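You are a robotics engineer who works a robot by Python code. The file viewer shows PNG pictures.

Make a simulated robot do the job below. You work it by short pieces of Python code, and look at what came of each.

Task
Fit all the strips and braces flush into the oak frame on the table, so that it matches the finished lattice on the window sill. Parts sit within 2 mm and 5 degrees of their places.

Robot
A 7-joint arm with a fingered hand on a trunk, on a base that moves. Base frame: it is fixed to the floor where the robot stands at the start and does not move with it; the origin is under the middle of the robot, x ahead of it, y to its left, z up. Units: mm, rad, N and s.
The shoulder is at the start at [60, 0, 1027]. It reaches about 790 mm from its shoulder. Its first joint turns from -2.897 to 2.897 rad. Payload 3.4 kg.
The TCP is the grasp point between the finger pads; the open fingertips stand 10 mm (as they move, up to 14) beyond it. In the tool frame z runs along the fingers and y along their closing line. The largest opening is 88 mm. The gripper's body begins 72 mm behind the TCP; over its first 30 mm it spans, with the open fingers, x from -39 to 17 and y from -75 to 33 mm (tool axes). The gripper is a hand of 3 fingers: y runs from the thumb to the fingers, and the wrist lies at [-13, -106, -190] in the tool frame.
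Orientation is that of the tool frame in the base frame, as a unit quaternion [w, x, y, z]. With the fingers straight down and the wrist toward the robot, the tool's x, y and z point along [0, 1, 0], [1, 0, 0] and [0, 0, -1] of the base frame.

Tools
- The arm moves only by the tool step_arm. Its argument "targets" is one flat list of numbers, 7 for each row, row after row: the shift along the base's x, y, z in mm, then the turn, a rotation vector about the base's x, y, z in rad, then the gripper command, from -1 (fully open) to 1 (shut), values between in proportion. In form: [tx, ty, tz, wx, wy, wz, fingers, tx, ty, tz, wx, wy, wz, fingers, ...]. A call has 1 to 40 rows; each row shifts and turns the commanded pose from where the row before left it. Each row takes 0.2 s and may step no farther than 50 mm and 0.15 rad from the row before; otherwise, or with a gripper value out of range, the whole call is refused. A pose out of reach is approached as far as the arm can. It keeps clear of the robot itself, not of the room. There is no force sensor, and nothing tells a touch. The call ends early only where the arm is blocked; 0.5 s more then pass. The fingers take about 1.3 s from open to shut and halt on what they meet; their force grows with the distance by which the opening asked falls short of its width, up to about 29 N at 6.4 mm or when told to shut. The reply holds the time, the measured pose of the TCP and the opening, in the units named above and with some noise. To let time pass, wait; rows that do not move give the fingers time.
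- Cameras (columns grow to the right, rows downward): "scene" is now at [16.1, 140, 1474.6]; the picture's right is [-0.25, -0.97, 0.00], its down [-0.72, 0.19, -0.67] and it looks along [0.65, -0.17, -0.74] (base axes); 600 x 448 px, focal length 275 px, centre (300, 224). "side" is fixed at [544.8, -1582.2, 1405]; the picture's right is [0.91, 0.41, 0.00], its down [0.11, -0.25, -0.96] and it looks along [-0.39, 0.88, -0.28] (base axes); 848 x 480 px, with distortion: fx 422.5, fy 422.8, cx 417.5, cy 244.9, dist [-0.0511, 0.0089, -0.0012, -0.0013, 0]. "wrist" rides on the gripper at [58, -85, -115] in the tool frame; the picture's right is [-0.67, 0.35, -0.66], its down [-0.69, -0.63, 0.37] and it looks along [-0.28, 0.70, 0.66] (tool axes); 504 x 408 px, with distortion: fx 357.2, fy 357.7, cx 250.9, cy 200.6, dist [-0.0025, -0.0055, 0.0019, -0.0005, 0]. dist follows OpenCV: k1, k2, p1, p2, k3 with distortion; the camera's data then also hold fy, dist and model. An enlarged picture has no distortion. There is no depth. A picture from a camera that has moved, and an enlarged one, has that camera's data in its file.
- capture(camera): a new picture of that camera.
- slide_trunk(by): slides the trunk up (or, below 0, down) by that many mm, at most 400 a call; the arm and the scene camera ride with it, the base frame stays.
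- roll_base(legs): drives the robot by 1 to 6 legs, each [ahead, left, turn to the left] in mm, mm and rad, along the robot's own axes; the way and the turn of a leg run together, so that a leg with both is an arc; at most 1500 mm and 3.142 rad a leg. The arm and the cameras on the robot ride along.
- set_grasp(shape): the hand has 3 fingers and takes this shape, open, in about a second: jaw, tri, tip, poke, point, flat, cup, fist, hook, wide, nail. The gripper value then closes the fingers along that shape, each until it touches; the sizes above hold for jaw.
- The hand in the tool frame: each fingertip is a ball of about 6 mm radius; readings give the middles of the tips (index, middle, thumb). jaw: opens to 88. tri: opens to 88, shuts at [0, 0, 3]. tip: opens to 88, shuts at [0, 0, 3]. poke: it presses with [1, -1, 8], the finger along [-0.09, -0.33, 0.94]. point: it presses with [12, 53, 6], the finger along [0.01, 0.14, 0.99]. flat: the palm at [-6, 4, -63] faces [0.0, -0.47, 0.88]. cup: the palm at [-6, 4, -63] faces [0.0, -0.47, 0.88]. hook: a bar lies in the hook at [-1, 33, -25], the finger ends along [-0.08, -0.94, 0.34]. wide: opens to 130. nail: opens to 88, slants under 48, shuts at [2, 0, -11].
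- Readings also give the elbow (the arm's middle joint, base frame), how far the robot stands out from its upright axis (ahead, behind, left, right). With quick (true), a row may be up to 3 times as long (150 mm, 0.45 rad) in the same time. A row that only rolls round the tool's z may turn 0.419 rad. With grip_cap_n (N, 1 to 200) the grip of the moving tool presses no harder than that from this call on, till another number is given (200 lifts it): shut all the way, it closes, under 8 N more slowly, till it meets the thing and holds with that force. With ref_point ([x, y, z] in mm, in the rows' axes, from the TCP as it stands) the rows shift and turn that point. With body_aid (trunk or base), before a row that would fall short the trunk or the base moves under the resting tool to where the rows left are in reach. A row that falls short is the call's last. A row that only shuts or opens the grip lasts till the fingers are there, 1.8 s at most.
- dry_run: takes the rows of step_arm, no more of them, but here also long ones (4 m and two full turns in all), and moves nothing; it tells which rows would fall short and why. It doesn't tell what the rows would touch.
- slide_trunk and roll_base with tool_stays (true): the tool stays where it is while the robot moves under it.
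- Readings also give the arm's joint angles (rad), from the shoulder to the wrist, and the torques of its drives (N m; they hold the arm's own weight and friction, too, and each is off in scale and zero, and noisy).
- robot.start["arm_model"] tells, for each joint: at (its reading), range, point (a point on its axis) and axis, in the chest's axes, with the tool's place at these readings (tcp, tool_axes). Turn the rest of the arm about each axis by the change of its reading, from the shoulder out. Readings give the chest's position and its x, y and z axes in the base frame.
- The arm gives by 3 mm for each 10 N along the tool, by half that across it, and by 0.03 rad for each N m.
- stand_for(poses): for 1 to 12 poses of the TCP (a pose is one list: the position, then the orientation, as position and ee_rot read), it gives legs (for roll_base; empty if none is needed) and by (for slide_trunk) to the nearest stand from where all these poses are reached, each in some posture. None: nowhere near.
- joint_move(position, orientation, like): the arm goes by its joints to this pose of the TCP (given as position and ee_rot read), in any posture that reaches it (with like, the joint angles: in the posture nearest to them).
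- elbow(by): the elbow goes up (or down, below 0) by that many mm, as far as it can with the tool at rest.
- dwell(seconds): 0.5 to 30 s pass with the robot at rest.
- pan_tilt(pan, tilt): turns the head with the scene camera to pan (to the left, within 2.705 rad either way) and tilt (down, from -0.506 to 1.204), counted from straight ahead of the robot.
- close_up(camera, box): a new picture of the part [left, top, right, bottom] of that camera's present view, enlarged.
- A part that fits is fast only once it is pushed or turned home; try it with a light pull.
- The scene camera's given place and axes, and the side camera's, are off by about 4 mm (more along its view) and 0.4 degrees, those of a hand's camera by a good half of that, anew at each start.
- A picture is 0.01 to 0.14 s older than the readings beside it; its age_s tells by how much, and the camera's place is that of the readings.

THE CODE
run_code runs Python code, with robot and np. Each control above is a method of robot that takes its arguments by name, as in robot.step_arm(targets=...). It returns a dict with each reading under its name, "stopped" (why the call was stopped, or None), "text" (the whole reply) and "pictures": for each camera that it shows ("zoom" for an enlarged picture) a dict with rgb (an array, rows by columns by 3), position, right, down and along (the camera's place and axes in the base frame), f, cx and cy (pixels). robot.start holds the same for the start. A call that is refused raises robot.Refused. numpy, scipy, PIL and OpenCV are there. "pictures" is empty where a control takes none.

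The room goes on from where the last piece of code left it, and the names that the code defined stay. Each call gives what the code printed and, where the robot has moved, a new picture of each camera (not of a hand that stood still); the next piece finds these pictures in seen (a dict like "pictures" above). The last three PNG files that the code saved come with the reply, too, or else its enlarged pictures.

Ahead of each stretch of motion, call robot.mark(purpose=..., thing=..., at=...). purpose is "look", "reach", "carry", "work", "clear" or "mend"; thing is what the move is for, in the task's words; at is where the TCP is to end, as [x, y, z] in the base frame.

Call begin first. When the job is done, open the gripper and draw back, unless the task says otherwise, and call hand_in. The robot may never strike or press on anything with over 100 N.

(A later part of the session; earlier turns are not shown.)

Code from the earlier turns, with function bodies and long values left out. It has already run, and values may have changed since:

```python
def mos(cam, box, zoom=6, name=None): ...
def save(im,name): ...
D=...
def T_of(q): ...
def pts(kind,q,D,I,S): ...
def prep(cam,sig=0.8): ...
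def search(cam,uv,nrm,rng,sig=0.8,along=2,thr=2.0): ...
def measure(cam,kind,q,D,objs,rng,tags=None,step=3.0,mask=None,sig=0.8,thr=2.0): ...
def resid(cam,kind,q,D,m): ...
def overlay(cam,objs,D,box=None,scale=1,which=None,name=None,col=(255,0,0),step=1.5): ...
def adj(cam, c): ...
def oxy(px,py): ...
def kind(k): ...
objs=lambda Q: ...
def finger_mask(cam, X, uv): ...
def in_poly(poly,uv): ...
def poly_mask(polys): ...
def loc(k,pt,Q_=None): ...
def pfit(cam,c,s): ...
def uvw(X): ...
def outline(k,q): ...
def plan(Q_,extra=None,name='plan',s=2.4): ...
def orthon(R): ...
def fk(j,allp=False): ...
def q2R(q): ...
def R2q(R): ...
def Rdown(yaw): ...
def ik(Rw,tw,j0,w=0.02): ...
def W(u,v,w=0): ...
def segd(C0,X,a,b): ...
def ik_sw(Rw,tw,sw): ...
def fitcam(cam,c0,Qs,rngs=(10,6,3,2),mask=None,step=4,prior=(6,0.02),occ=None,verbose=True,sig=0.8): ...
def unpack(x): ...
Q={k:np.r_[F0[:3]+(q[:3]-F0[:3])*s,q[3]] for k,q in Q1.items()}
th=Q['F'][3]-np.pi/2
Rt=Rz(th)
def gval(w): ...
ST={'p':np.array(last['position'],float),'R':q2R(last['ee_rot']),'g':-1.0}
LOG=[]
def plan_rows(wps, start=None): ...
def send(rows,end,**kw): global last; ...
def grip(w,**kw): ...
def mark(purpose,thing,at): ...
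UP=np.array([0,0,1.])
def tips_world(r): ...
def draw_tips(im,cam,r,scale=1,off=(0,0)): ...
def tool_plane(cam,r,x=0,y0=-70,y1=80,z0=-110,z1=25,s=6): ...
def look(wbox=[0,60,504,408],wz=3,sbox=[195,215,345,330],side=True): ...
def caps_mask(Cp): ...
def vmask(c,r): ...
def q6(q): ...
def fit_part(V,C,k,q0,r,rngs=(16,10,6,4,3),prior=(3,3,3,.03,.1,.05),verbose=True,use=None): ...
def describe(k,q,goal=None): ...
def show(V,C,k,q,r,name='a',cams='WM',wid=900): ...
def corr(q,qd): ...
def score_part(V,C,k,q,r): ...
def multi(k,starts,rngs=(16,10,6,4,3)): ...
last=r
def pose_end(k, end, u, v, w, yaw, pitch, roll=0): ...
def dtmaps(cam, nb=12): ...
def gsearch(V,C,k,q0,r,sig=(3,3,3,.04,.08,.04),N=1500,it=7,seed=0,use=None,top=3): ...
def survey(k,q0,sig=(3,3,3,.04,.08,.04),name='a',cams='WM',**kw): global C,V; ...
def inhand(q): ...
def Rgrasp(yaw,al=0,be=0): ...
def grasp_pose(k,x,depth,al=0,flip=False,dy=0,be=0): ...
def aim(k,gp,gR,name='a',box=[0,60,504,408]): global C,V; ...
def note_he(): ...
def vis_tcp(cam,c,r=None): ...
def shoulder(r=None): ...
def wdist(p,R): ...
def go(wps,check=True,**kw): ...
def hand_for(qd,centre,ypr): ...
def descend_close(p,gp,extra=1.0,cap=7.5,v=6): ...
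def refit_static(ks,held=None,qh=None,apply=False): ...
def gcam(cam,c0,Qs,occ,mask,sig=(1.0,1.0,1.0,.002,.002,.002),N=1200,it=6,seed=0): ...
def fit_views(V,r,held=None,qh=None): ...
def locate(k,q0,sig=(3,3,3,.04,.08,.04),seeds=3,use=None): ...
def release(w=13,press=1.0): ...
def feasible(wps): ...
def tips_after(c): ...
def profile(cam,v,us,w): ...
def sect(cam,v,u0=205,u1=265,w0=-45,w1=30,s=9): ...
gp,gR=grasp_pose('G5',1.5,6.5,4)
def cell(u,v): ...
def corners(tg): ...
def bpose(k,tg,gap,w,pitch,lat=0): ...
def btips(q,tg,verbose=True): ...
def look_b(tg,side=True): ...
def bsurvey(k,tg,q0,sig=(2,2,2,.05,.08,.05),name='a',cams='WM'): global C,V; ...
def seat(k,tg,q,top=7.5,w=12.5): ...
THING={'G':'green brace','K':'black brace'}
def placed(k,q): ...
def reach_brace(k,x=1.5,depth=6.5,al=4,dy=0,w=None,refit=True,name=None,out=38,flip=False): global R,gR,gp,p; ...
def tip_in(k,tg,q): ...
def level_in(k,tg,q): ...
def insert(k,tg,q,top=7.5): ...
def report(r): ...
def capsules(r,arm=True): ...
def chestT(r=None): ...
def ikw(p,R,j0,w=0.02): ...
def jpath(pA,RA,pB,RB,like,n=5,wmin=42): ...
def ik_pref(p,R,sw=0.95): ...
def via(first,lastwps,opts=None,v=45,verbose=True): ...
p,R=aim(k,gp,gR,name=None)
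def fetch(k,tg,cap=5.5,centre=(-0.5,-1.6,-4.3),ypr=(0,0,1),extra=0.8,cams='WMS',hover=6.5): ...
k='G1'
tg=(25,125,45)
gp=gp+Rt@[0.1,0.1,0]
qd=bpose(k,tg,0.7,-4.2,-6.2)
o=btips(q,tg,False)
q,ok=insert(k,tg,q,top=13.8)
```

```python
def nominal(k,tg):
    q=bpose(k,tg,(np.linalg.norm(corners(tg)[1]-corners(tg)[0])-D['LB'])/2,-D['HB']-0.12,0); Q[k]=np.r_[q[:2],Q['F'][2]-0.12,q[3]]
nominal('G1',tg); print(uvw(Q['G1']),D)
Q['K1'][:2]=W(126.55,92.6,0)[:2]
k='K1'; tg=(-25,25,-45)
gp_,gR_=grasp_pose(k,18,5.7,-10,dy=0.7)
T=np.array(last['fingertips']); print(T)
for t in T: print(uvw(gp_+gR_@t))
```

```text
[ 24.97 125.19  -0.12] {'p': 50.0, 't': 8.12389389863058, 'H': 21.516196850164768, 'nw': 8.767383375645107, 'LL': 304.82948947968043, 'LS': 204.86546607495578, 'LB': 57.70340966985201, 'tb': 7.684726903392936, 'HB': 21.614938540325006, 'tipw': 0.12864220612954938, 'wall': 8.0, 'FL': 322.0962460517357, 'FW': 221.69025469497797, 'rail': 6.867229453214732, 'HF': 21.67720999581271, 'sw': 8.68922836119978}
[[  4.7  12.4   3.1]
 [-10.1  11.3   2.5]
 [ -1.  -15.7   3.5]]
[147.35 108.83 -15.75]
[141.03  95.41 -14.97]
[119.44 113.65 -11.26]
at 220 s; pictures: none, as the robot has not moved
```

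```python
for st,r,_ in LOG[-40:]:
    T=np.array(r['fingertips']); print('%.1f'%((1-st['g'])*44),r['width'],T[:,1],T[:,2],T[:,0])
save(np.zeros((8,8,3),np.uint8),'a')
```

```text
0.0 4.9 [ 7.1  9.3 -7.7] [3.1 4.1 1.6] [ 5.  -9.1  0.9]
0.0 4.9 [ 7.3  7.8 -7.7] [2.7 3.2 1.6] [ 5.  -8.7  0.9]
0.0 4.9 [ 7.3  7.8 -7.7] [2.7 3.2 1.6] [ 5.  -8.7  0.9]
0.0 4.9 [ 7.3  7.8 -7.7] [2.7 3.2 1.6] [ 5.  -8.7  1.7]
0.0 4.9 [ 7.3  7.8 -7.9] [2.7 3.2 2.2] [ 5.  -8.7 -0.3]
13.0 12.1 [ 10.9  12.6 -12. ] [3.3 2.9 1.9] [ 5.6 -8.9 -0.5]
13.0 12.2 [ 13.5  13.  -13. ] [4.  4.  2.4] [ 4.7 -8.9  0. ]
0.0 3.7 [ 7.4  7.1 -8.9] [4.5 2.6 2.1] [  4.5 -10.5  -0.5]
0.0 2.1 [  6.1   8.3 -10. ] [3.9 4.4 2.3] [ 5.3 -8.6  0.3]
0.0 2.7 [  6.1   5.6 -10.7] [3.9 2.9 2.2] [ 5.3 -9.6  1.4]
0.0 2.5 [ 6.1  6.9 -9.2] [3.9 2.5 2.4] [ 5.3 -9.   1.1]
0.0 2.1 [ 6.1  6.9 -9.2] [3.9 2.5 2.4] [ 5.3 -9.   1.1]
13.0 13.4 [ 13.2  11.6 -13. ] [3.1 3.2 3.2] [ 4.5 -9.4  1.1]
13.0 13.3 [ 11.9  11.6 -13. ] [2.7 3.2 3.2] [ 5.3 -9.4  1.1]
0.0 5.6 [ 8.5  8.7 -7.8] [3.2 3.1 2.4] [  4.5 -10.6  -0.3]
0.0 4.7 [ 7.5  7.9 -9.9] [3.  3.1 3. ] [ 4.4 -8.4 -1.2]
0.0 3.6 [ 7.5  7.9 -7.7] [3.  3.1 3.7] [ 4.4 -8.4 -0.6]
0.0 3.6 [ 7.5  7.9 -7.9] [3.  3.1 2.4] [ 4.4 -8.4  0.3]
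12.5 9.8 [ 11.9  11.  -12.8] [3.7 2.4 3.2] [ 4.9 -8.7 -0.3]
12.5 10.0 [ 11.9  12.3 -12.8] [3.7 3.6 3.2] [ 4.9 -9.1 -0.3]
0.0 2.1 [ 8.1  7.2 -8.8] [2.9 2.9 3.6] [ 4.7 -9.9 -0.1]
0.0 1.9 [ 8.1  7.7 -8.5] [2.9 3.7 3.5] [ 4.7 -9.9 -0.5]
0.0 1.9 [ 8.1  7.7 -8.5] [2.9 3.7 3.5] [ 4.7 -9.9 -0.5]
0.0 2.0 [ 8.1  8.7 -8.5] [2.9 3.  3.5] [ 4.7 -9.2 -0.5]
12.5 9.0 [ 11.5  11.8 -13.4] [3.7 4.  3.8] [ 4.7 -8.4  0. ]
12.5 9.0 [ 11.5  11.8 -13.4] [3.7 4.  3.8] [ 4.7 -8.4  0. ]
0.0 0.7 [ 8.3  8.8 -8.7] [3.8 3.2 2.6] [ 5.5 -9.1 -0.1]
0.0 1.3 [ 8.1  8.6 -8.7] [3.  3.1 2.6] [ 6.3 -9.5 -0.1]
0.0 0.8 [ 7.9  7.8 -8.7] [3.5 3.8 2.6] [  4.8 -10.3  -0.1]
0.0 0.2 [ 7.9  7.8 -8.1] [3.5 3.8 3.6] [  4.8 -10.3   0. ]
0.0 0.1 [ 8.8  9.1 -7.8] [3.8 3.5 2.5] [  5.6 -10.5  -0.5]
0.0 0.1 [ 8.8  9.1 -7.8] [3.8 3.5 2.5] [  5.6 -10.5  -0.5]
12.5 14.1 [ 12.7  11.6 -13. ] [3.3 3.  1.8] [ 5.1 -8.8  0.1]
12.5 12.7 [ 11.3  11.6 -13. ] [4.5 3.  1.8] [ 5.1 -8.8  0.1]
0.0 3.4 [ 8.3  7.7 -8.7] [4.  3.  1.8] [ 5.1 -9.4  0.2]
0.0 2.3 [ 7.2  7.1 -9.4] [4.  4.4 1.8] [ 5.  -8.4 -0.2]
0.0 1.6 [ 7.2  7.3 -9.7] [4.  2.8 3.1] [ 5.  -9.9 -1. ]
0.0 1.6 [ 7.2  7.3 -9.6] [4.  2.8 2.6] [ 5.  -9.9 -0.2]
0.0 1.6 [ 6.4  7.3 -9.6] [4.1 2.8 2.6] [ 5.2 -9.9 -0.2]
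12.5 11.8 [ 12.4  11.3 -15.7] [3.1 2.5 3.5] [  4.7 -10.1  -1. ]
at 220 s; pictures: a.png
```

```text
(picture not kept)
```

```python
reach_brace(k,x=18,depth=5.7,al=-10,dy=0.9,out=30)
refit_static(['K1'])
T=np.array(last['fingertips']); print(T)
for t in T: print(uvw(gp+gR@t))
S_=mos('side',[580,225,660,285],6,'b')
```

```text
t 223.9  tcp [137.3 106.7   7.2] err [ 2.  -2.9 -0.3] w 10.1 j [2.1, -1.3, 2.0, 1.1, 0.9, 0.9, 0.5]
fitcam n 296 med 0.60 [-2.98  2.19  0.2 ] [0.47 0.42 0.38]
vision tcp - grasp (uvw) [ 1.11 -2.19 15.68] rot [-0.14 -0.61 -0.16]
K1 [126.57  92.56  -7.99] moved [ 0.02 -0.04  0.02] dyaw 0.62
[[  4.7  12.4   3.1]
 [-10.1  11.3   2.5]
 [  0.4 -13.    3.2]]
[147.53 108.76 -15.75]
[141.22  95.34 -14.97]
[122.66 113.89 -11.44]
at 224 s; pictures: scene, wrist, side, b.png
```

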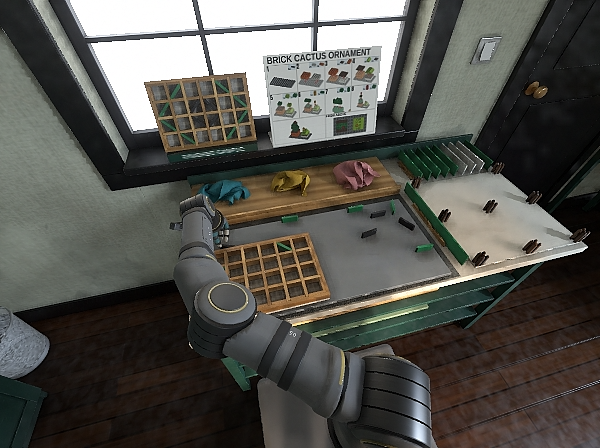

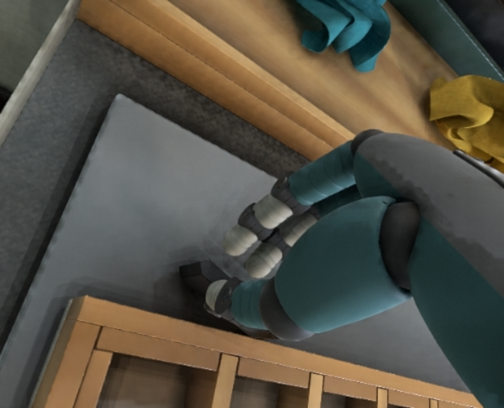

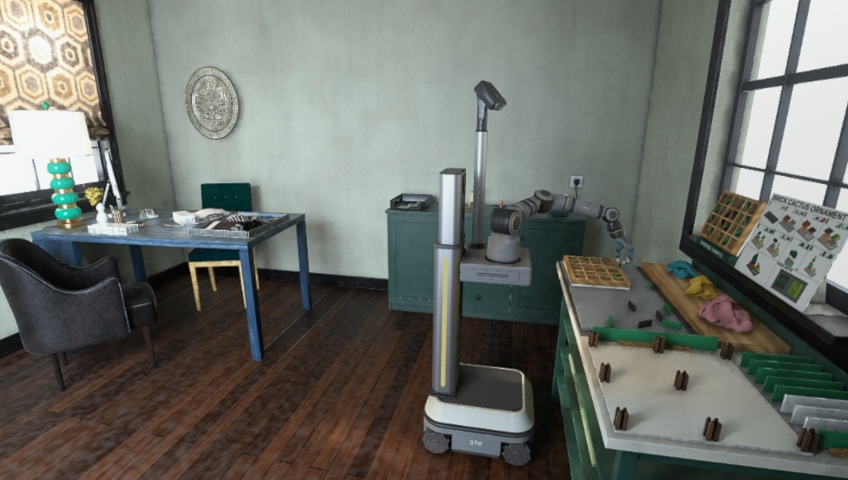

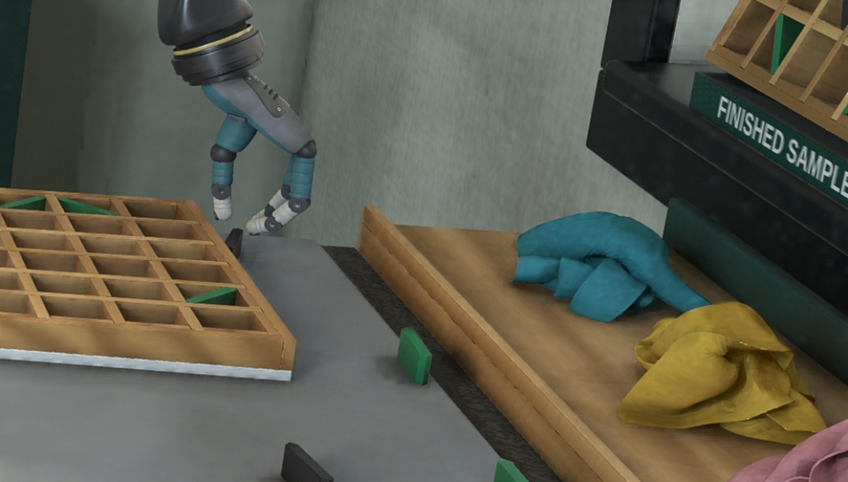

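```python
d=(gp-p)*[1,1,0]
go([dict(p=ST['p']+d*0.8-UP*6,v=4)]); p,R=aim(k,gp,gR,name='a')
T=np.array(last['fingertips'])
for t in T: print(uvw(p+R@t))
```

```text
t 224.8  tcp [136.1 109.5   0.8] err [ 1.7 -1.9 -0.7] w 10.1 j [2.1, -1.3, 2.0, 1.1, 0.9, 0.9, 0.6]
fitcam n 276 med 0.58 [-1.3   2.77  0.41] [0.26 0.27 0.33]
vision tcp - grasp (uvw) [ 0.37 -0.45  9.45] rot [-0.15 -0.43 -0.15]
[147.95 108.26  -6.21]
[141.59  94.86  -5.44]
[123.05 113.47  -2.09]
at 225 s; pictures: scene, wrist, side, a.png
```

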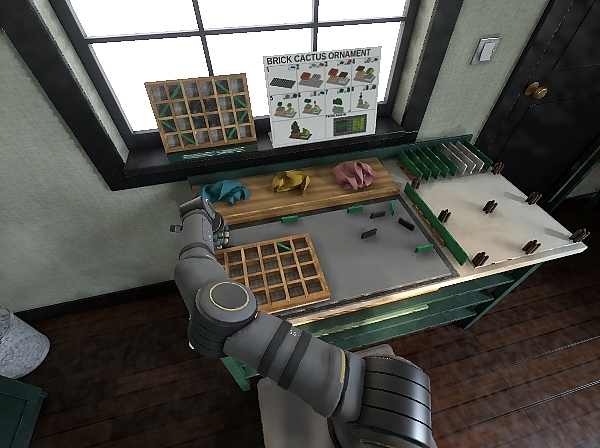

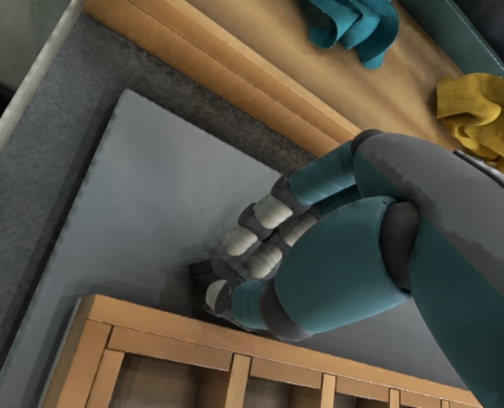

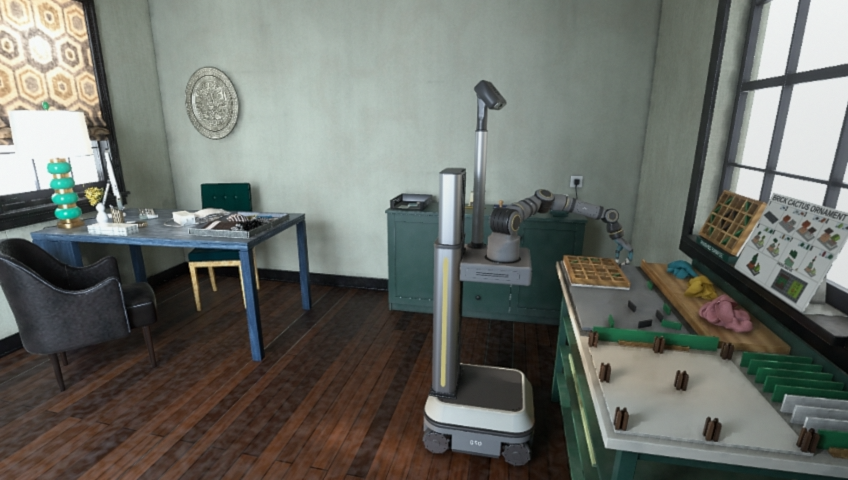

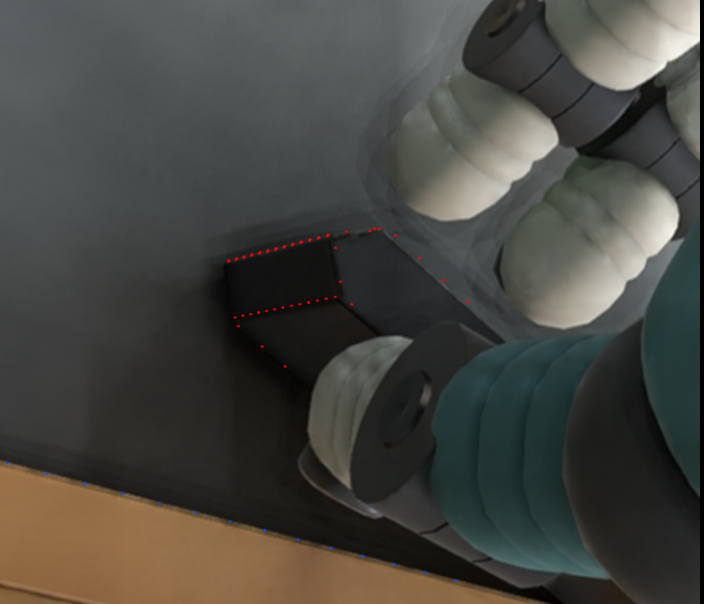

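```python
r=descend_close(p,gp,extra=0.9,cap=5.5,v=4)
V={'W':mos('wrist',[0,60,504,408],3),'S':mos('side',[545,230,686,310],6)}
C=fit_views(V,last,k,Q[k]); q=locate(k,Q[k],(1.5,1.5,1,.04,.15,.03)); inhand(q); show(V,C,k,q,last,'a','WS',wid=600)
print(np.array(last['fingertips']))
```

```text
t 226.7  tcp [134.8 111.7  -9.6] err [ 0.8 -0.2 -0.7] w 1.6 j [2.1, -1.3, 2.0, 1.1, 0.9, 0.9, 0.6]
fitcam n 194 med 0.40 [-2.98  1.94  1.43] [0.04 0.34 0.13]
part K1 {'W': (49, 0.41), 'S': (56, 0.14)}
K1 top centre [127.37  91.55  -7.8 ] yaw,roll,pitch deg [-20.5    7.5    0.37] bottom ends [134.79 119.43 -29.41] [114.58  65.38 -29.04]
in hand: centre [-19.8   -2.11  -3.33] yaw,pitch,roll [ 1.    0.36 -2.36]
[[ 5.4  7.   4.7]
 [-8.7  7.9  4.4]
 [-0.6 -8.5  3.2]]
at 227 s; pictures: scene, wrist, side, a.png
```

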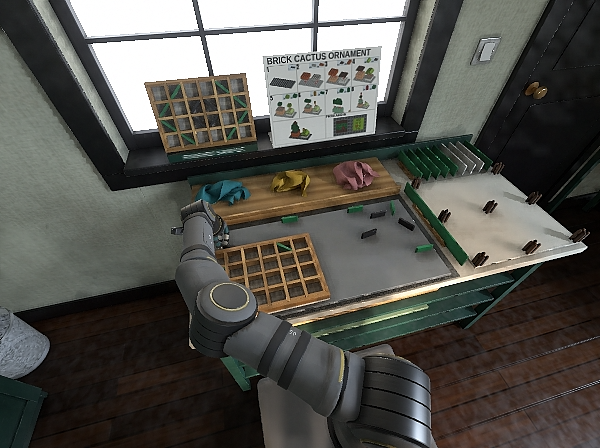

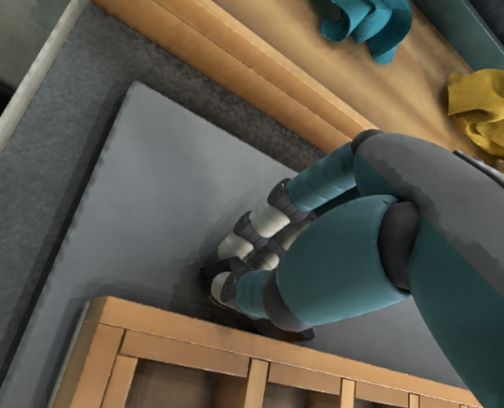

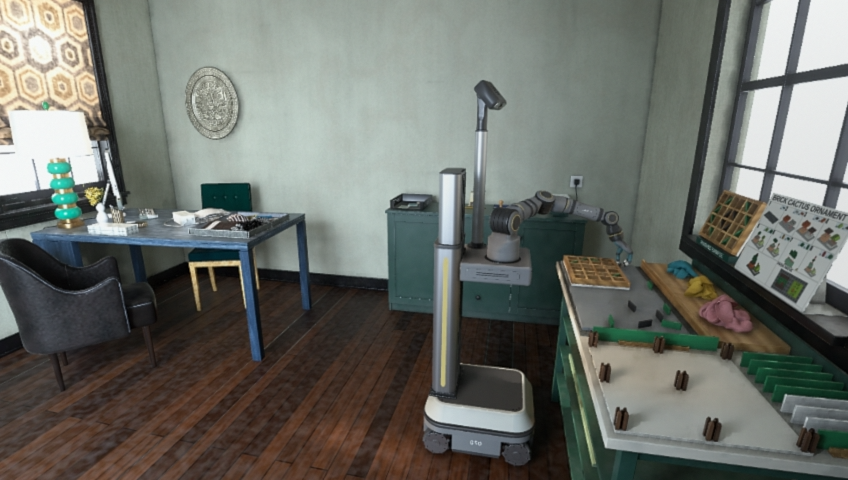

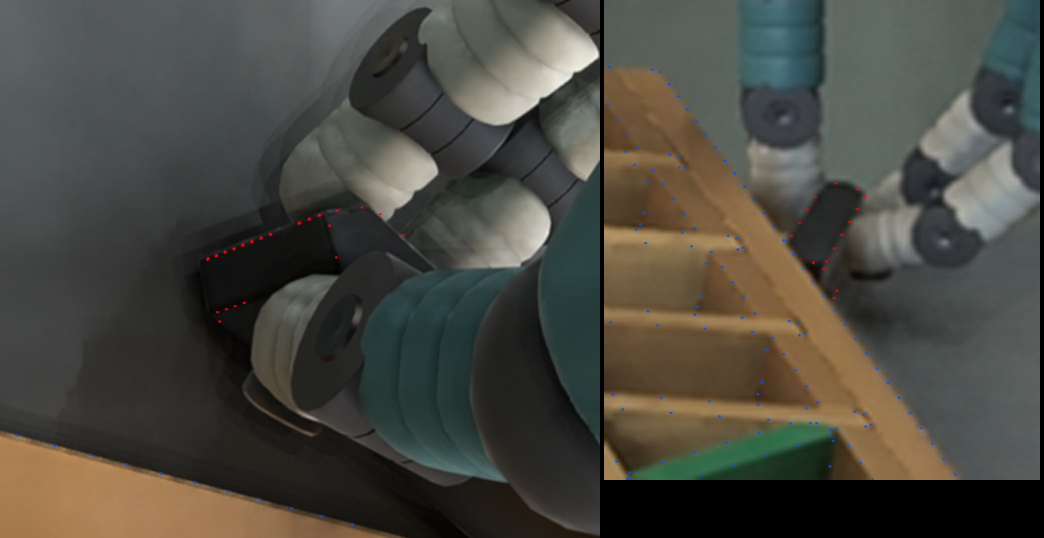

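```python
def fetch(k,tg,cap=5.5,centre=(-0.5,-1.6,-4.3),ypr=(0,0,1),extra=0.8,cams='WMS',hover=6.5,bias=(0,0)):
    if p is not None:
        r=descend_close(p,gp,extra=extra,cap=cap)
    assert 0.0<last['width']<8.5, 'no hold'
    qd=bpose(k,tg,2.8,hover,-8); c=hand_for(qd,centre,ypr); mark('carry',THING[k[0]],c['p'])
    first=[dict(p=ST['p']+UP*56+Rt@[*bias,0],v=18,r=18)]; lastw=[dict(p=c['p']+UP*13,R=c['R'],v=42,r=13),dict(p=c['p'],v=10)]
    far=np.linalg.norm(c['p']-ST['p'])>170
    wps=via(first,lastw,opts=[(f,al,du) for du in(0,35,70) for al in(-8,0,-16) for f in(0.5,0.7,0.3)]) if (far or not feasible(first+lastw)[0]) else first+lastw
    go(wps); q=bsurvey(k,tg,qd,sig=(3,3,3,.07,.1,.05),cams=cams); inhand(q); return q
p=None
q=fetch(k,tg,centre=(-19.8,-2.1,-3.5),ypr=(1,0,-1.5),bias=(7,0))
```

```text
t 229.7  tcp [-9.  35.7 30. ] err [ 0.9 -1.3 -1.1] w 2.4 j [1.4, -1.1, 1.8, 2.1, 0.9, 0.7, 0.9]
fitcam n 552 med 0.53 [-0.2   1.25  0.04] [-0.2  -0.06  0.03]
part K1 {'W': (60, 0.47), 'M': (110, 0.33), 'S': (140, 0.39)}
K1 top centre [-25.24  23.19  29.31] yaw,roll,pitch deg [-46.65   2.17  -8.03] bottom ends [-2.83 45.47 11.96] [-44.38   6.25   3.9 ]
  first tip gap,side,w [2.31 0.58 3.9 ]  second tip [-0.27 -1.38 11.96]
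in hand: centre [-19.86  -2.2   -2.6 ] yaw,pitch,roll [-0.86 -0.06  0.14]
at 230 s; pictures: scene, wrist, side, a.png
```

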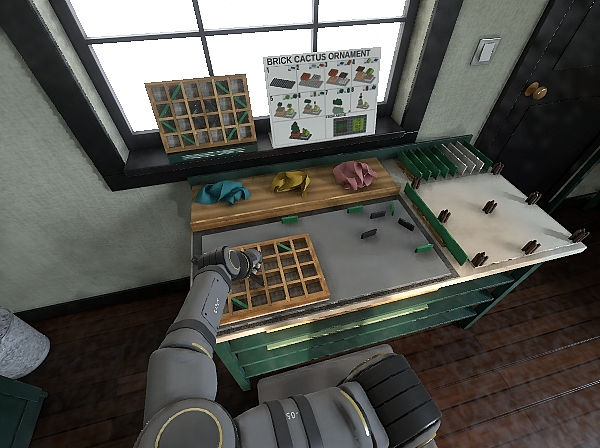

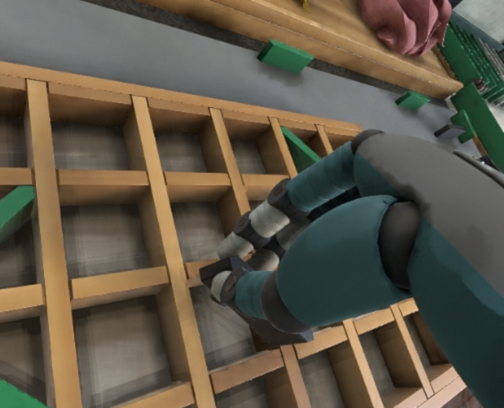

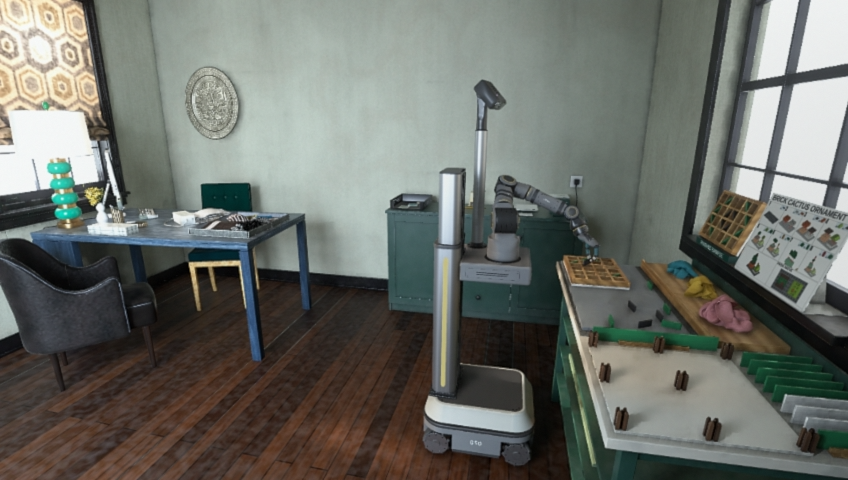

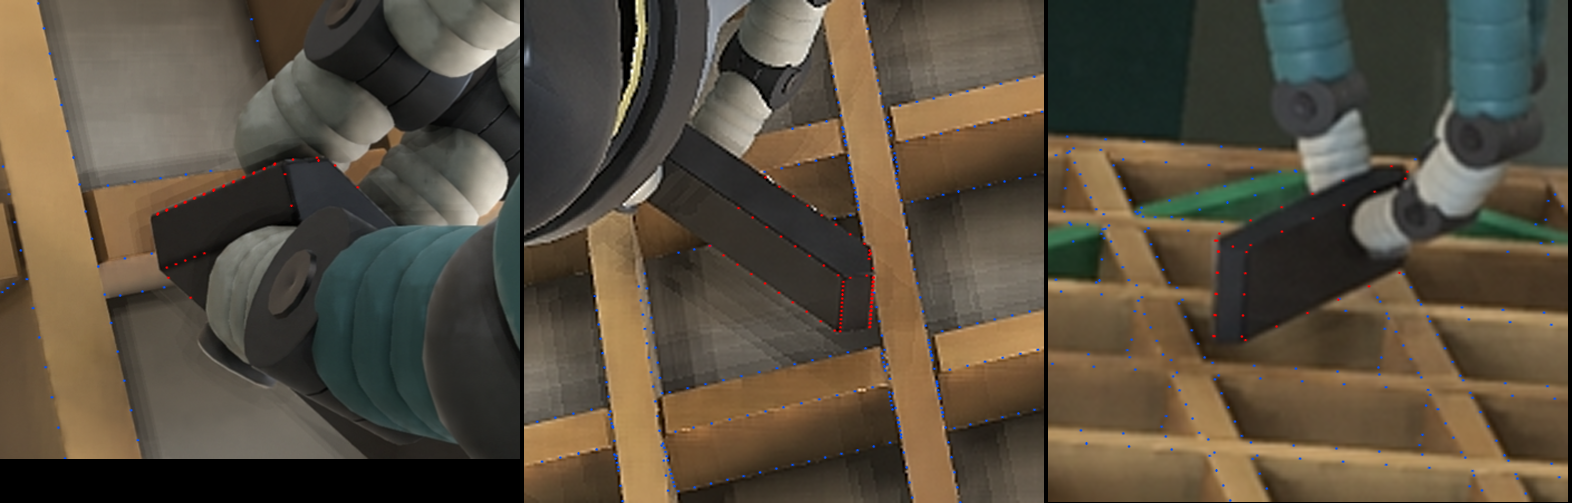

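```python
q,ok=insert(k,tg,q,top=13.3)
```

```text
t 231.8  tcp [-10.6  36.2  24.1] err [ 1.6 -0.9  1. ] w 2.4 j [1.4, -1.2, 1.8, 2.1, 0.9, 0.6, 0.9]
fitcam n 536 med 0.56 [-1.31  1.46  0.88] [-0.18  0.01 -0.  ]
part K1 {'W': (61, 0.39), 'M': (106, 0.33), 'S': (141, 0.47)}
K1 top centre [-27.18  22.75  21.92] yaw,roll,pitch deg [-44.61   0.3   -8.73] bottom ends [-4.93 45.46  4.94] [-44.98   4.86  -3.83]
  first tip gap,side,w [ 0.9   0.03 -3.83]  second tip [1.21 0.1  4.94]
t 234.0  tcp [-10.7  37.3  16. ] err [-0.3 -1.7  0.3] w 2.4 j [1.4, -1.2, 1.8, 2.0, 0.8, 0.7, 0.9]
fitcam n 467 med 0.55 [-1.87  1.32 -0.01] [-0.16  0.08 -0.05]
part K1 {'W': (57, 0.66), 'M': (118, 0.18), 'S': (129, 0.42)}
K1 top centre [-26.25  24.8   17.29] yaw,roll,pitch deg [-45.04  -2.08  -0.24] bottom ends [-5.22 44.7  -4.19] [-46.05   3.92  -4.43]
  first tip gap,side,w [-0.52  0.12 -4.43]  second tip [ 1.96 -0.23 -4.19]
t 236.2  tcp [-8.3 38.1 12.1] err [ 0.8 -1.4  0.5] w 14.3 j [1.5, -1.2, 1.8, 1.9, 0.8, 0.7, 0.9]
fitcam n 464 med 0.62 [-1.6   2.3   2.24] [-0.15  0.08 -0.02]
part K1 {'W': (17, 0.67), 'M': (86, 0.39), 'S': (57, 0.16)}
K1 top centre [-25.2   25.1   -0.28] yaw,roll,pitch deg [-43.22  -0.8    0.18] bottom ends [ -5.27  45.87 -21.98] [-44.78   3.82 -21.8 ]
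  first tip gap,side,w [  0.31  -0.85 -21.8 ]  second tip [  1.16   0.63 -21.98]
SEATED
at 236 s; pictures: scene, wrist, side, a.png
```

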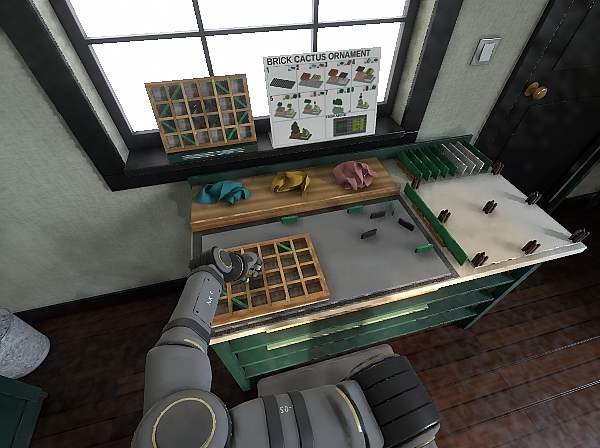

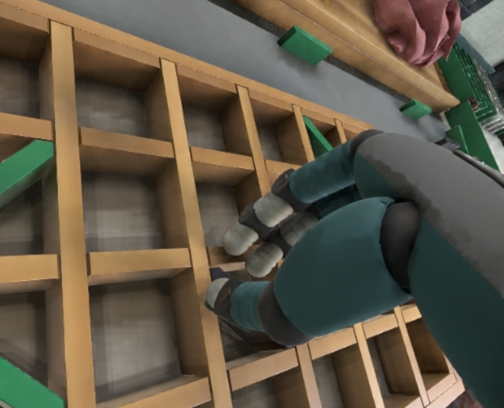

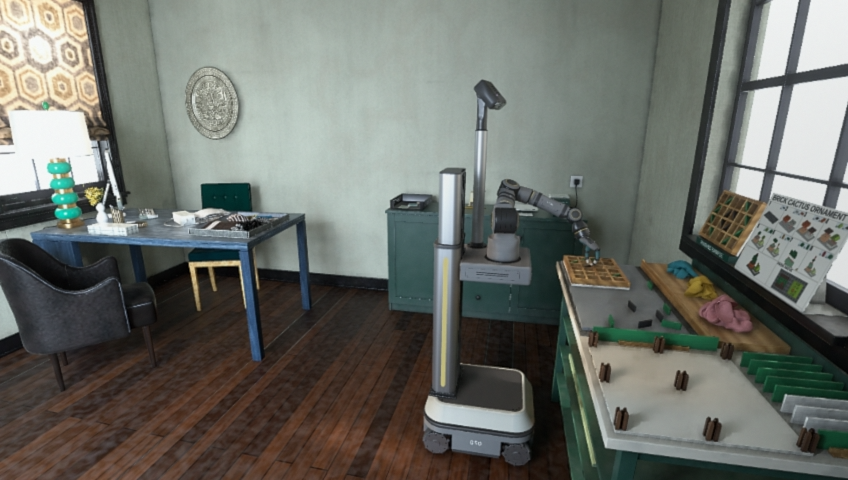

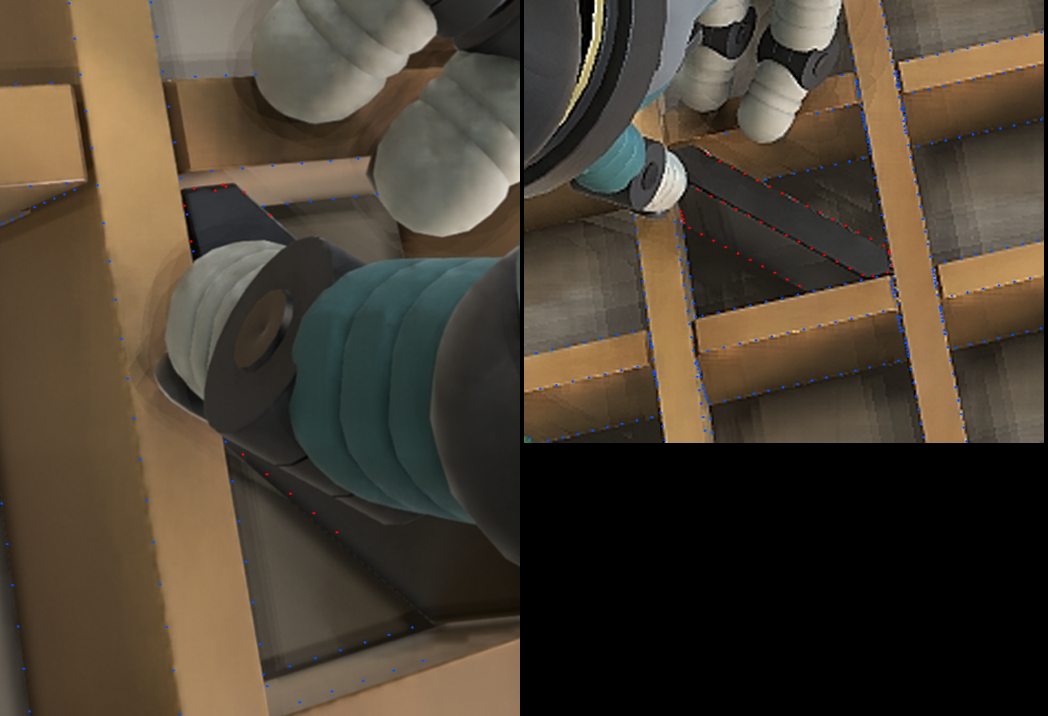

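```python
k='G2'; tg=(75,75,45)
reach_brace(k,x=1.5,depth=6.5,al=7,out=30,name='a')
refit_static([k]); S_=mos('side',[585,240,675,310],6,'b')
```

```text
joint arc 1.0 [ 2.4 -1.2  2.   1.5  1.7  0.6 -0.9] tilt 7
t 239.2  tcp [ 197.3 -117.8    5.8] err [-1.4  0.  -1. ] w 14.7 j [2.5, -1.0, 2.3, 1.5, 1.7, 0.4, -1.1]
fitcam n 77 med 0.25 [0.09 0.86 0.05] [-0.17 -0.08  0.09]
vision tcp - grasp (uvw) [ 0.39 -0.09 15.95] rot [ 0.2   0.25 -0.28]
G2 [ 198.31 -120.3    -8.06] moved [ 0.03 -0.02 -0.05] dyaw -0.05
at 239 s; pictures: scene, wrist, side, a.png, b.png
```

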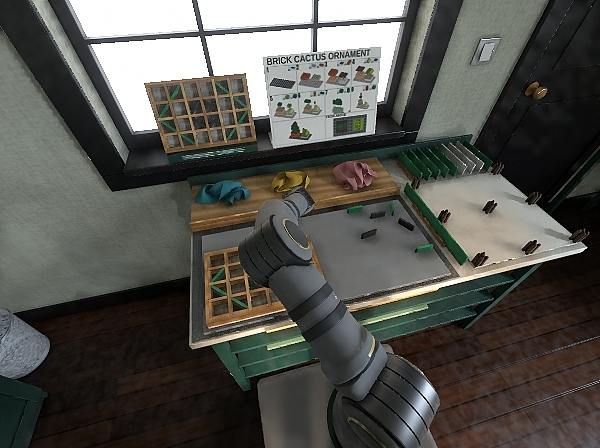

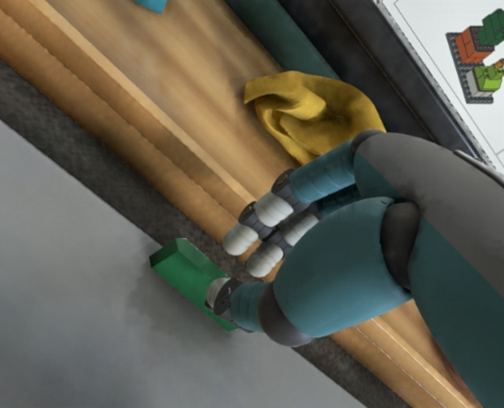

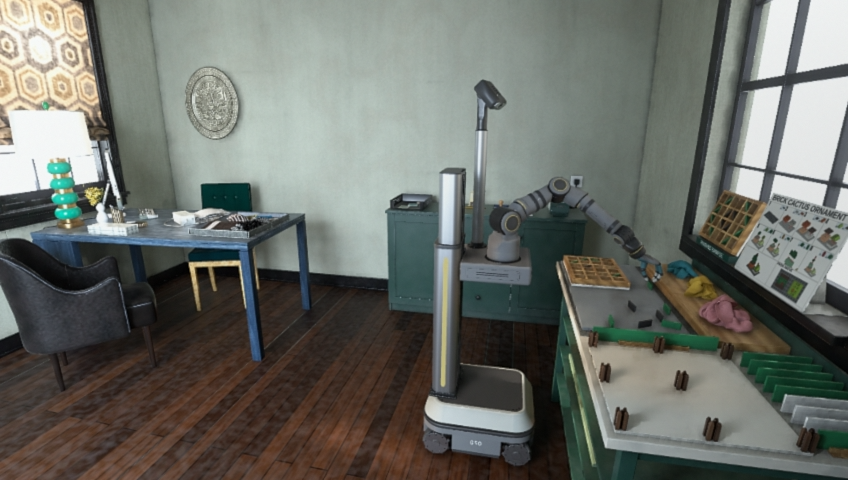

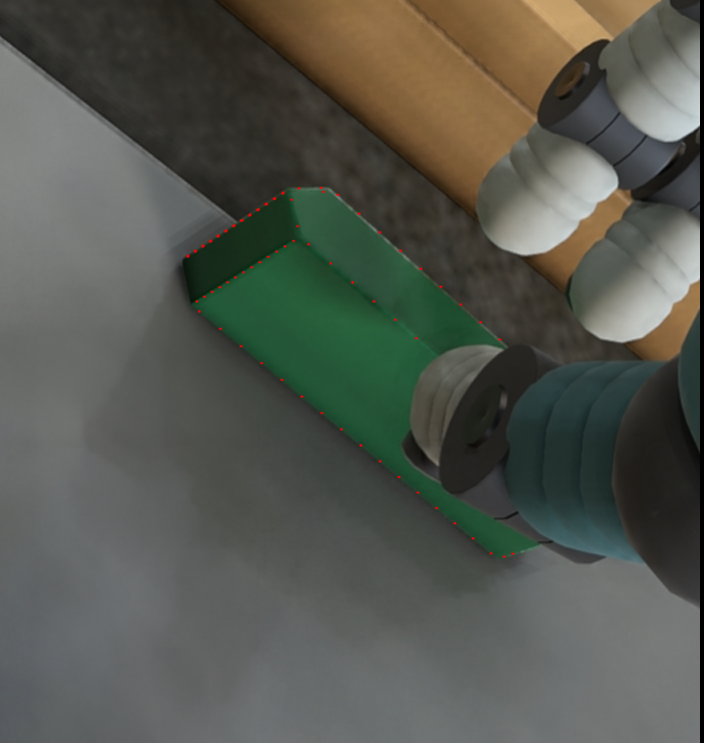

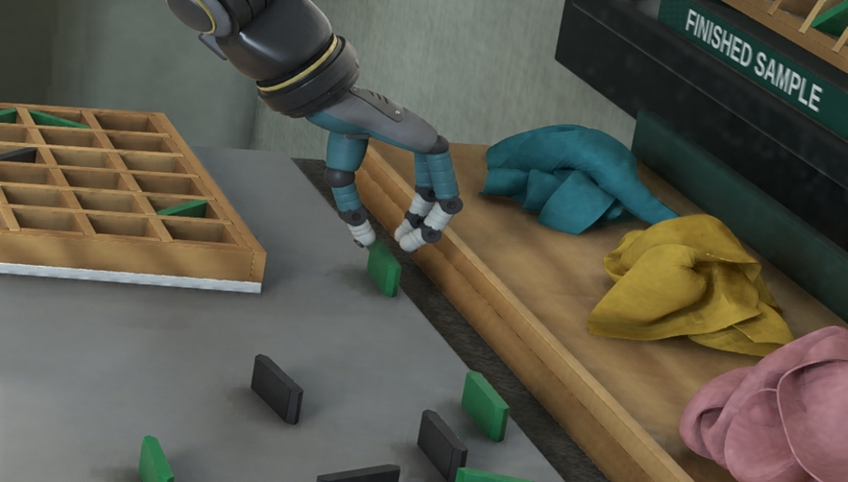

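```python
q=fetch(k,tg,hover=7.5)
```

```text
t 241.7  tcp [ 196.6 -118.8  -10.5] err [-1.8 -1.1 -0.6] w 4.9 j [2.5, -1.1, 2.2, 1.5, 1.8, 0.5, -1.1]
joint arc 1.0 [ 2.  -1.1  1.9  1.7  1.9  1.2 -1.4] tilt 7
t 244.8  tcp [77.8 76.4 30.2] err [1.5 0.1 1.4] w 3.8 j [2.2, -0.9, 2.2, 1.7, 1.7, 0.9, -1.5]
fitcam n 395 med 0.66 [-3.43 -2.28 -0.16] [-0.3  -0.09  0.02]
part G2 {'W': (98, 0.27), 'S': (134, 0.2)}
G2 top centre [77.63 74.61 32.59] yaw,roll,pitch deg [40.66  2.38 -7.29] bottom ends [56.52 97.81 14.83] [93.81 54.39  7.51]
  first tip gap,side,w [1.63 1.43 7.51]  second tip [ 0.68 -2.96 14.83]
in hand: centre [-1.15 -2.46 -3.58] yaw,pitch,roll [-3.83  0.46  2.47]
at 245 s; pictures: scene, wrist, side, a.png
```

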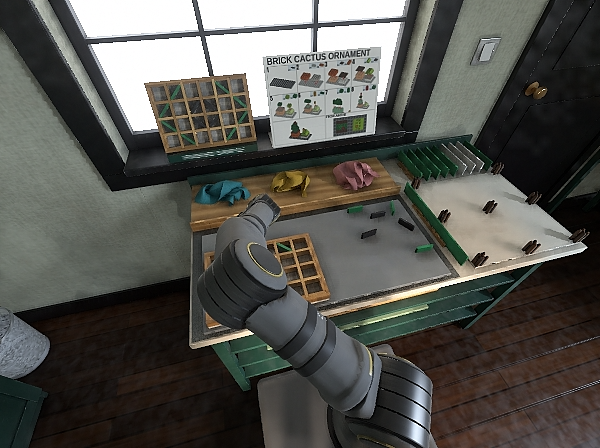

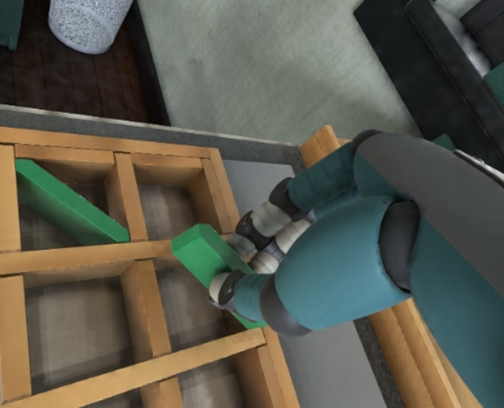

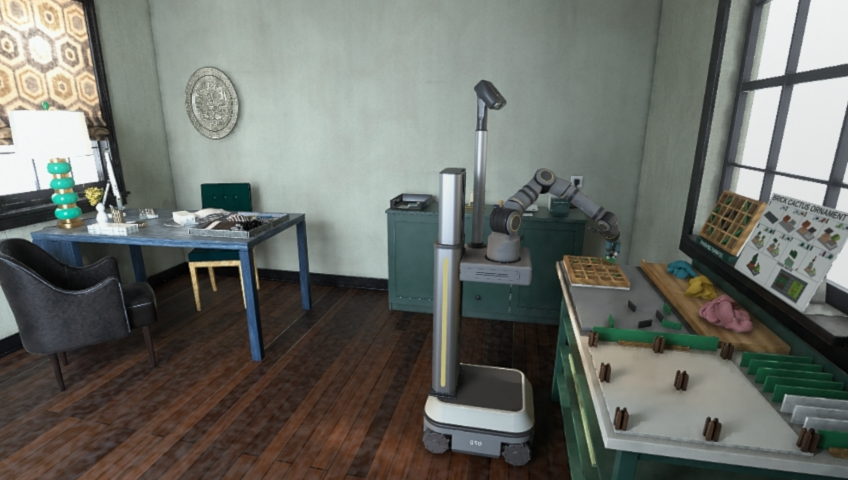

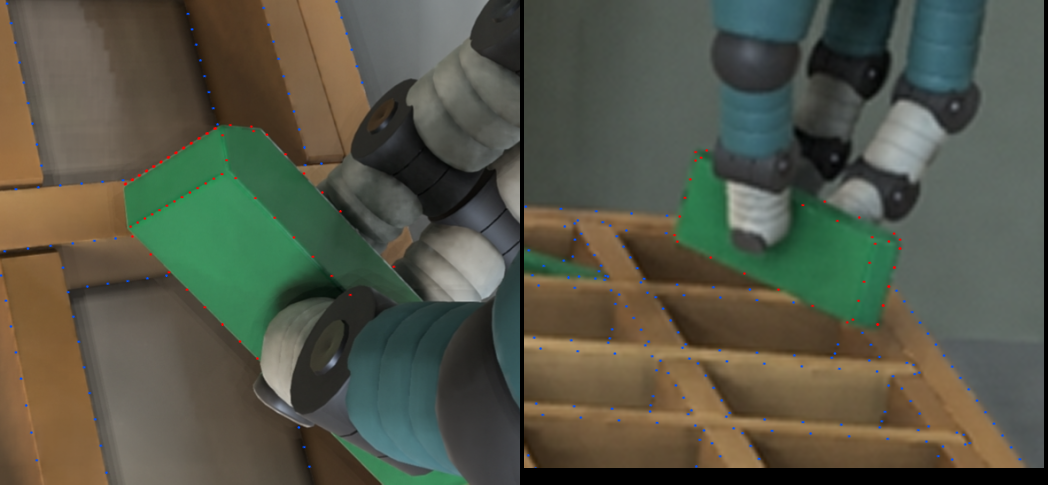

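```python
def insert(k,tg,q,top=7.5):
    o=btips(q,tg,False)
    if o[0,2]>-1.5:
        q=tip_in(k,tg,q); o=btips(q,tg,False)
        if o[0,2]>-2: print('FIRST TIP NOT IN'); return q,False
        if abs(o[1,1])>2.3: print('SECOND TIP ASIDE'); return q,False
    if o[1,2]>-1.5:
        q=level_in(k,tg,q); o=btips(q,tg,False)
        if o[:,2].max()>-1.8: print('SECOND TIP NOT IN'); return q,False
    q=seat(k,tg,q,top=top); o=btips(q,tg,False); ok=o[:,2].max()<-20.6
    if ok: nominal(k,tg)
    print('SEATED' if ok else 'NOT SEATED'); return q,ok
q,ok=insert(k,tg,q)
```

```text
t 247.4  tcp [77.  74.1 18.7] err [ 0.9 -0.4  1.3] w 3.9 j [2.2, -1.0, 2.2, 1.7, 1.8, 1.0, -1.6]
fitcam n 384 med 0.61 [-2.13 -1.74 -1.13] [ 0.01 -0.14  0.16]
part G2 {'W': (98, 0.47), 'S': (146, 0.32)}
G2 top centre [77.4  72.63 19.78] yaw,roll,pitch deg [45.61  0.81 -9.19] bottom ends [54.37 94.75  3.05] [95.07 54.9  -6.17]
  first tip gap,side,w [ 1.1   0.18 -6.17]  second tip [1.32 0.73 3.05]
t 250.0  tcp [76.1 75.3 15.1] err [ 1.5 -0.9  0.6] w 3.9 j [2.1, -0.9, 2.2, 1.8, 1.8, 0.9, -1.7]
fitcam n 375 med 0.61 [-2.43 -1.54  0.15] [ 0.04 -0.05  0.02]
part G2 {'W': (95, 0.58), 'S': (113, 0.42)}
G2 top centre [76.02 74.3  16.73] yaw,roll,pitch deg [45.04  0.09 -2.74] bottom ends [54.87 95.37 -3.48] [95.66 54.64 -6.24]
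  first tip gap,side,w [ 0.5  -0.05 -6.24]  second tip [ 1.24 -0.07 -3.48]
t 252.2  tcp [73.8 75.   4.4] err [ 0.2 -2.  -0.8] w 10.9 j [2.1, -1.0, 2.2, 1.8, 1.9, 0.9, -1.8]
fitcam n 342 med 0.70 [-3.41 -2.22  1.58] [-0.23 -0.03  0.07]
part G2 {'W': (34, 0.39), 'S': (37, 0.22)}
G2 top centre [74.87 75.62 -0.33] yaw,roll,pitch deg [46.21  0.03 -0.39] bottom ends [ 53.92  95.68 -21.75] [ 95.58  55.75 -22.14]
  first tip gap,side,w [  1.35  -0.78 -22.14]  second tip [  0.35   0.38 -21.75]
SEATED
at 252 s; pictures: scene, wrist, side, a.png
```

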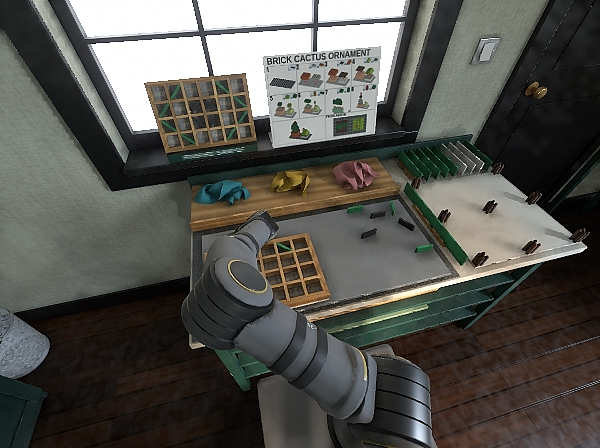

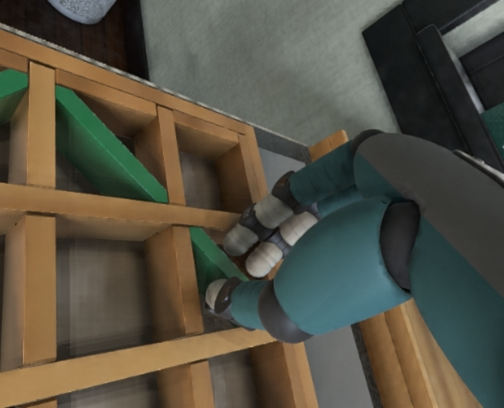

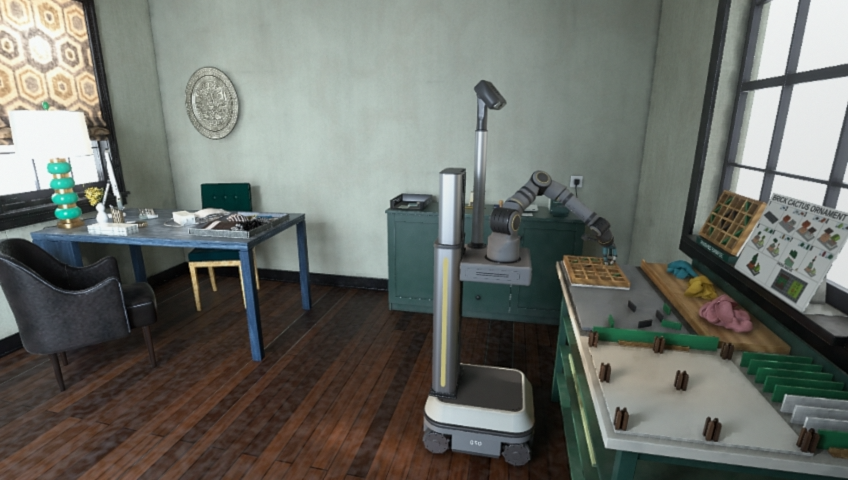

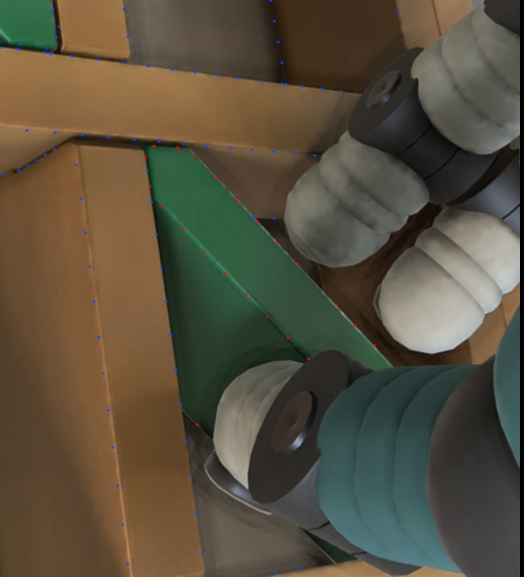

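```python
print(last['text']); print('th',th, 'shoulder',uvw(shoulder()) if callable(shoulder) else uvw(shoulder))
S0=shoulder() if callable(shoulder) else shoulder
def wr(p,R): return p+R@np.array([-13,-106,-190.])
for al,be in[(0,0),(5,0),(5,8),(5,-8),(5,12),(5,-12)]:
    g_,R_=grasp_pose('G7',1.5,6.5,al,be=be); print('G7',al,be,uvw(wr(g_,R_)).round(),[round(np.linalg.norm(wr(g_,R_)-S0-Rt@[du,dv,0])) for du,dv in[(0,0),(0,-120),(0,-180),(25,-180),(0,-240)]])
for kk in['G6','G8','K2','K3','K4']:
    g_,R_=grasp_pose(kk,1.5,6.5,4); print(kk,uvw(wr(g_,R_)).round(),[round(np.linalg.norm(wr(g_,R_)-S0-Rt@[du,dv,0])) for du,dv in[(0,0),(0,-120),(0,-180),(25,-180),(0,-240)]])
for t_ in[(25,-125,-45),(-25,-125,45),(-75,-75,45),(25,25,45),(25,-25,-45),(-25,-25,45)]:
    for pit in(-8,0):
        c=hand_for(bpose('G7',t_,1,-5,pit),(-0.5,-1.6,-4.3),(0,0,1)); print(t_,pit,uvw(wr(c['p'],c['R'])).round(),[round(np.linalg.norm(wr(c['p'],c['R'])-S0-Rt@[du,dv,0])) for du,dv in[(0,0),(0,-120),(0,-180),(25,-180),(0,-240)]])
save(np.zeros((8,8,3),np.uint8),'a')
```

```text
time_s: 252.2
position: [606.1, 390.6, 811.9]
ee_rot: [0.024, 0.26, 0.965, 0.024]
width: 10.9
shape: jaw
fingertips: [[4.4, 12.2, 4.4], [-9.7, 13.4, 3.6], [0.3, -12.7, 2.7]]
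joint angles: [2.082, -0.965, 2.164, 1.794, 1.881, 0.862, -1.784]
joint torques: [-0.59, 10.32, -4.42, -3.23, 0.35, 0.17, 0.09]
elbow: [288.1, 297.9, 1159.7]
joints allow a turn about the tool's z of: [0.698, -1.745]
trunk travel left (down, up): [-500.0, 90.0]
robot x, y, heading: [131.7, 77.7, 0.204]
stands out: [568.0, 278.0, 269.0, 264.0]
chest position: [132.7, 82.1, 1025.6]
chest axes: [[0.9797, 0.2004, 0.0002], [-0.2004, 0.9797, -0.001], [-0.0004, 0.001, 1.0]]
head pan, tilt: [-0.255, 0.838]
th 0.19582073831749347 shoulder [-389.99 -136.48  218.42]
G7 0 0 [ 187. -381.  179.] [628, 592, 582, 557, 578]
G7 5 0 [ 192. -366.  169.] [628, 594, 586, 562, 584]
G7 5 8 [ 167. -357.  165.] [601, 568, 561, 536, 560]
G7 5 -8 [ 218. -375.  169.] [655, 621, 613, 588, 610]
G7 5 12 [ 154. -353.  162.] [589, 556, 549, 524, 548]
G7 5 -12 [ 230. -379.  167.] [668, 635, 626, 601, 623]
G6 [  70. -366.  171.] [516, 475, 465, 441, 463]
G8 [-144. -505.  171.] [445, 353, 313, 294, 281]
K2 [  26. -436.  171.] [515, 456, 436, 412, 423]
K3 [ -43. -386.  171.] [430, 373, 357, 333, 350]
K4 [  11. -396.  171.] [480, 428, 412, 388, 405]
(25, -125, -45) -8 [-80. -78. 201.] [316, 358, 391, 372, 430]
(25, -125, -45) 0 [-60. -58. 200.] [340, 386, 420, 400, 459]
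(-25, -125, 45) -8 [ -73. -230.  201.] [331, 319, 329, 305, 350]
(-25, -125, 45) 0 [ -93. -209.  200.] [307, 301, 316, 293, 341]
(-75, -75, 45) -8 [-121. -181.  201.] [273, 280, 302, 280, 333]
(-75, -75, 45) 0 [-142. -160.  200.] [250, 267, 294, 273, 330]
(25, 25, 45) -8 [-22. -80. 201.] [373, 408, 438, 417, 473]
(25, 25, 45) 0 [-42. -60. 200.] [356, 400, 433, 413, 471]
(25, -25, -45) -8 [-81.  21. 201.] [348, 416, 459, 442, 504]
(25, -25, -45) 0 [-60.  42. 200.] [375, 445, 487, 471, 533]
(-25, -25, 45) -8 [ -73. -130.  201.] [318, 342, 368, 347, 402]
(-25, -25, 45) 0 [ -93. -109.  200.] [299, 332, 363, 342, 400]
at 252 s; pictures: a.png
```

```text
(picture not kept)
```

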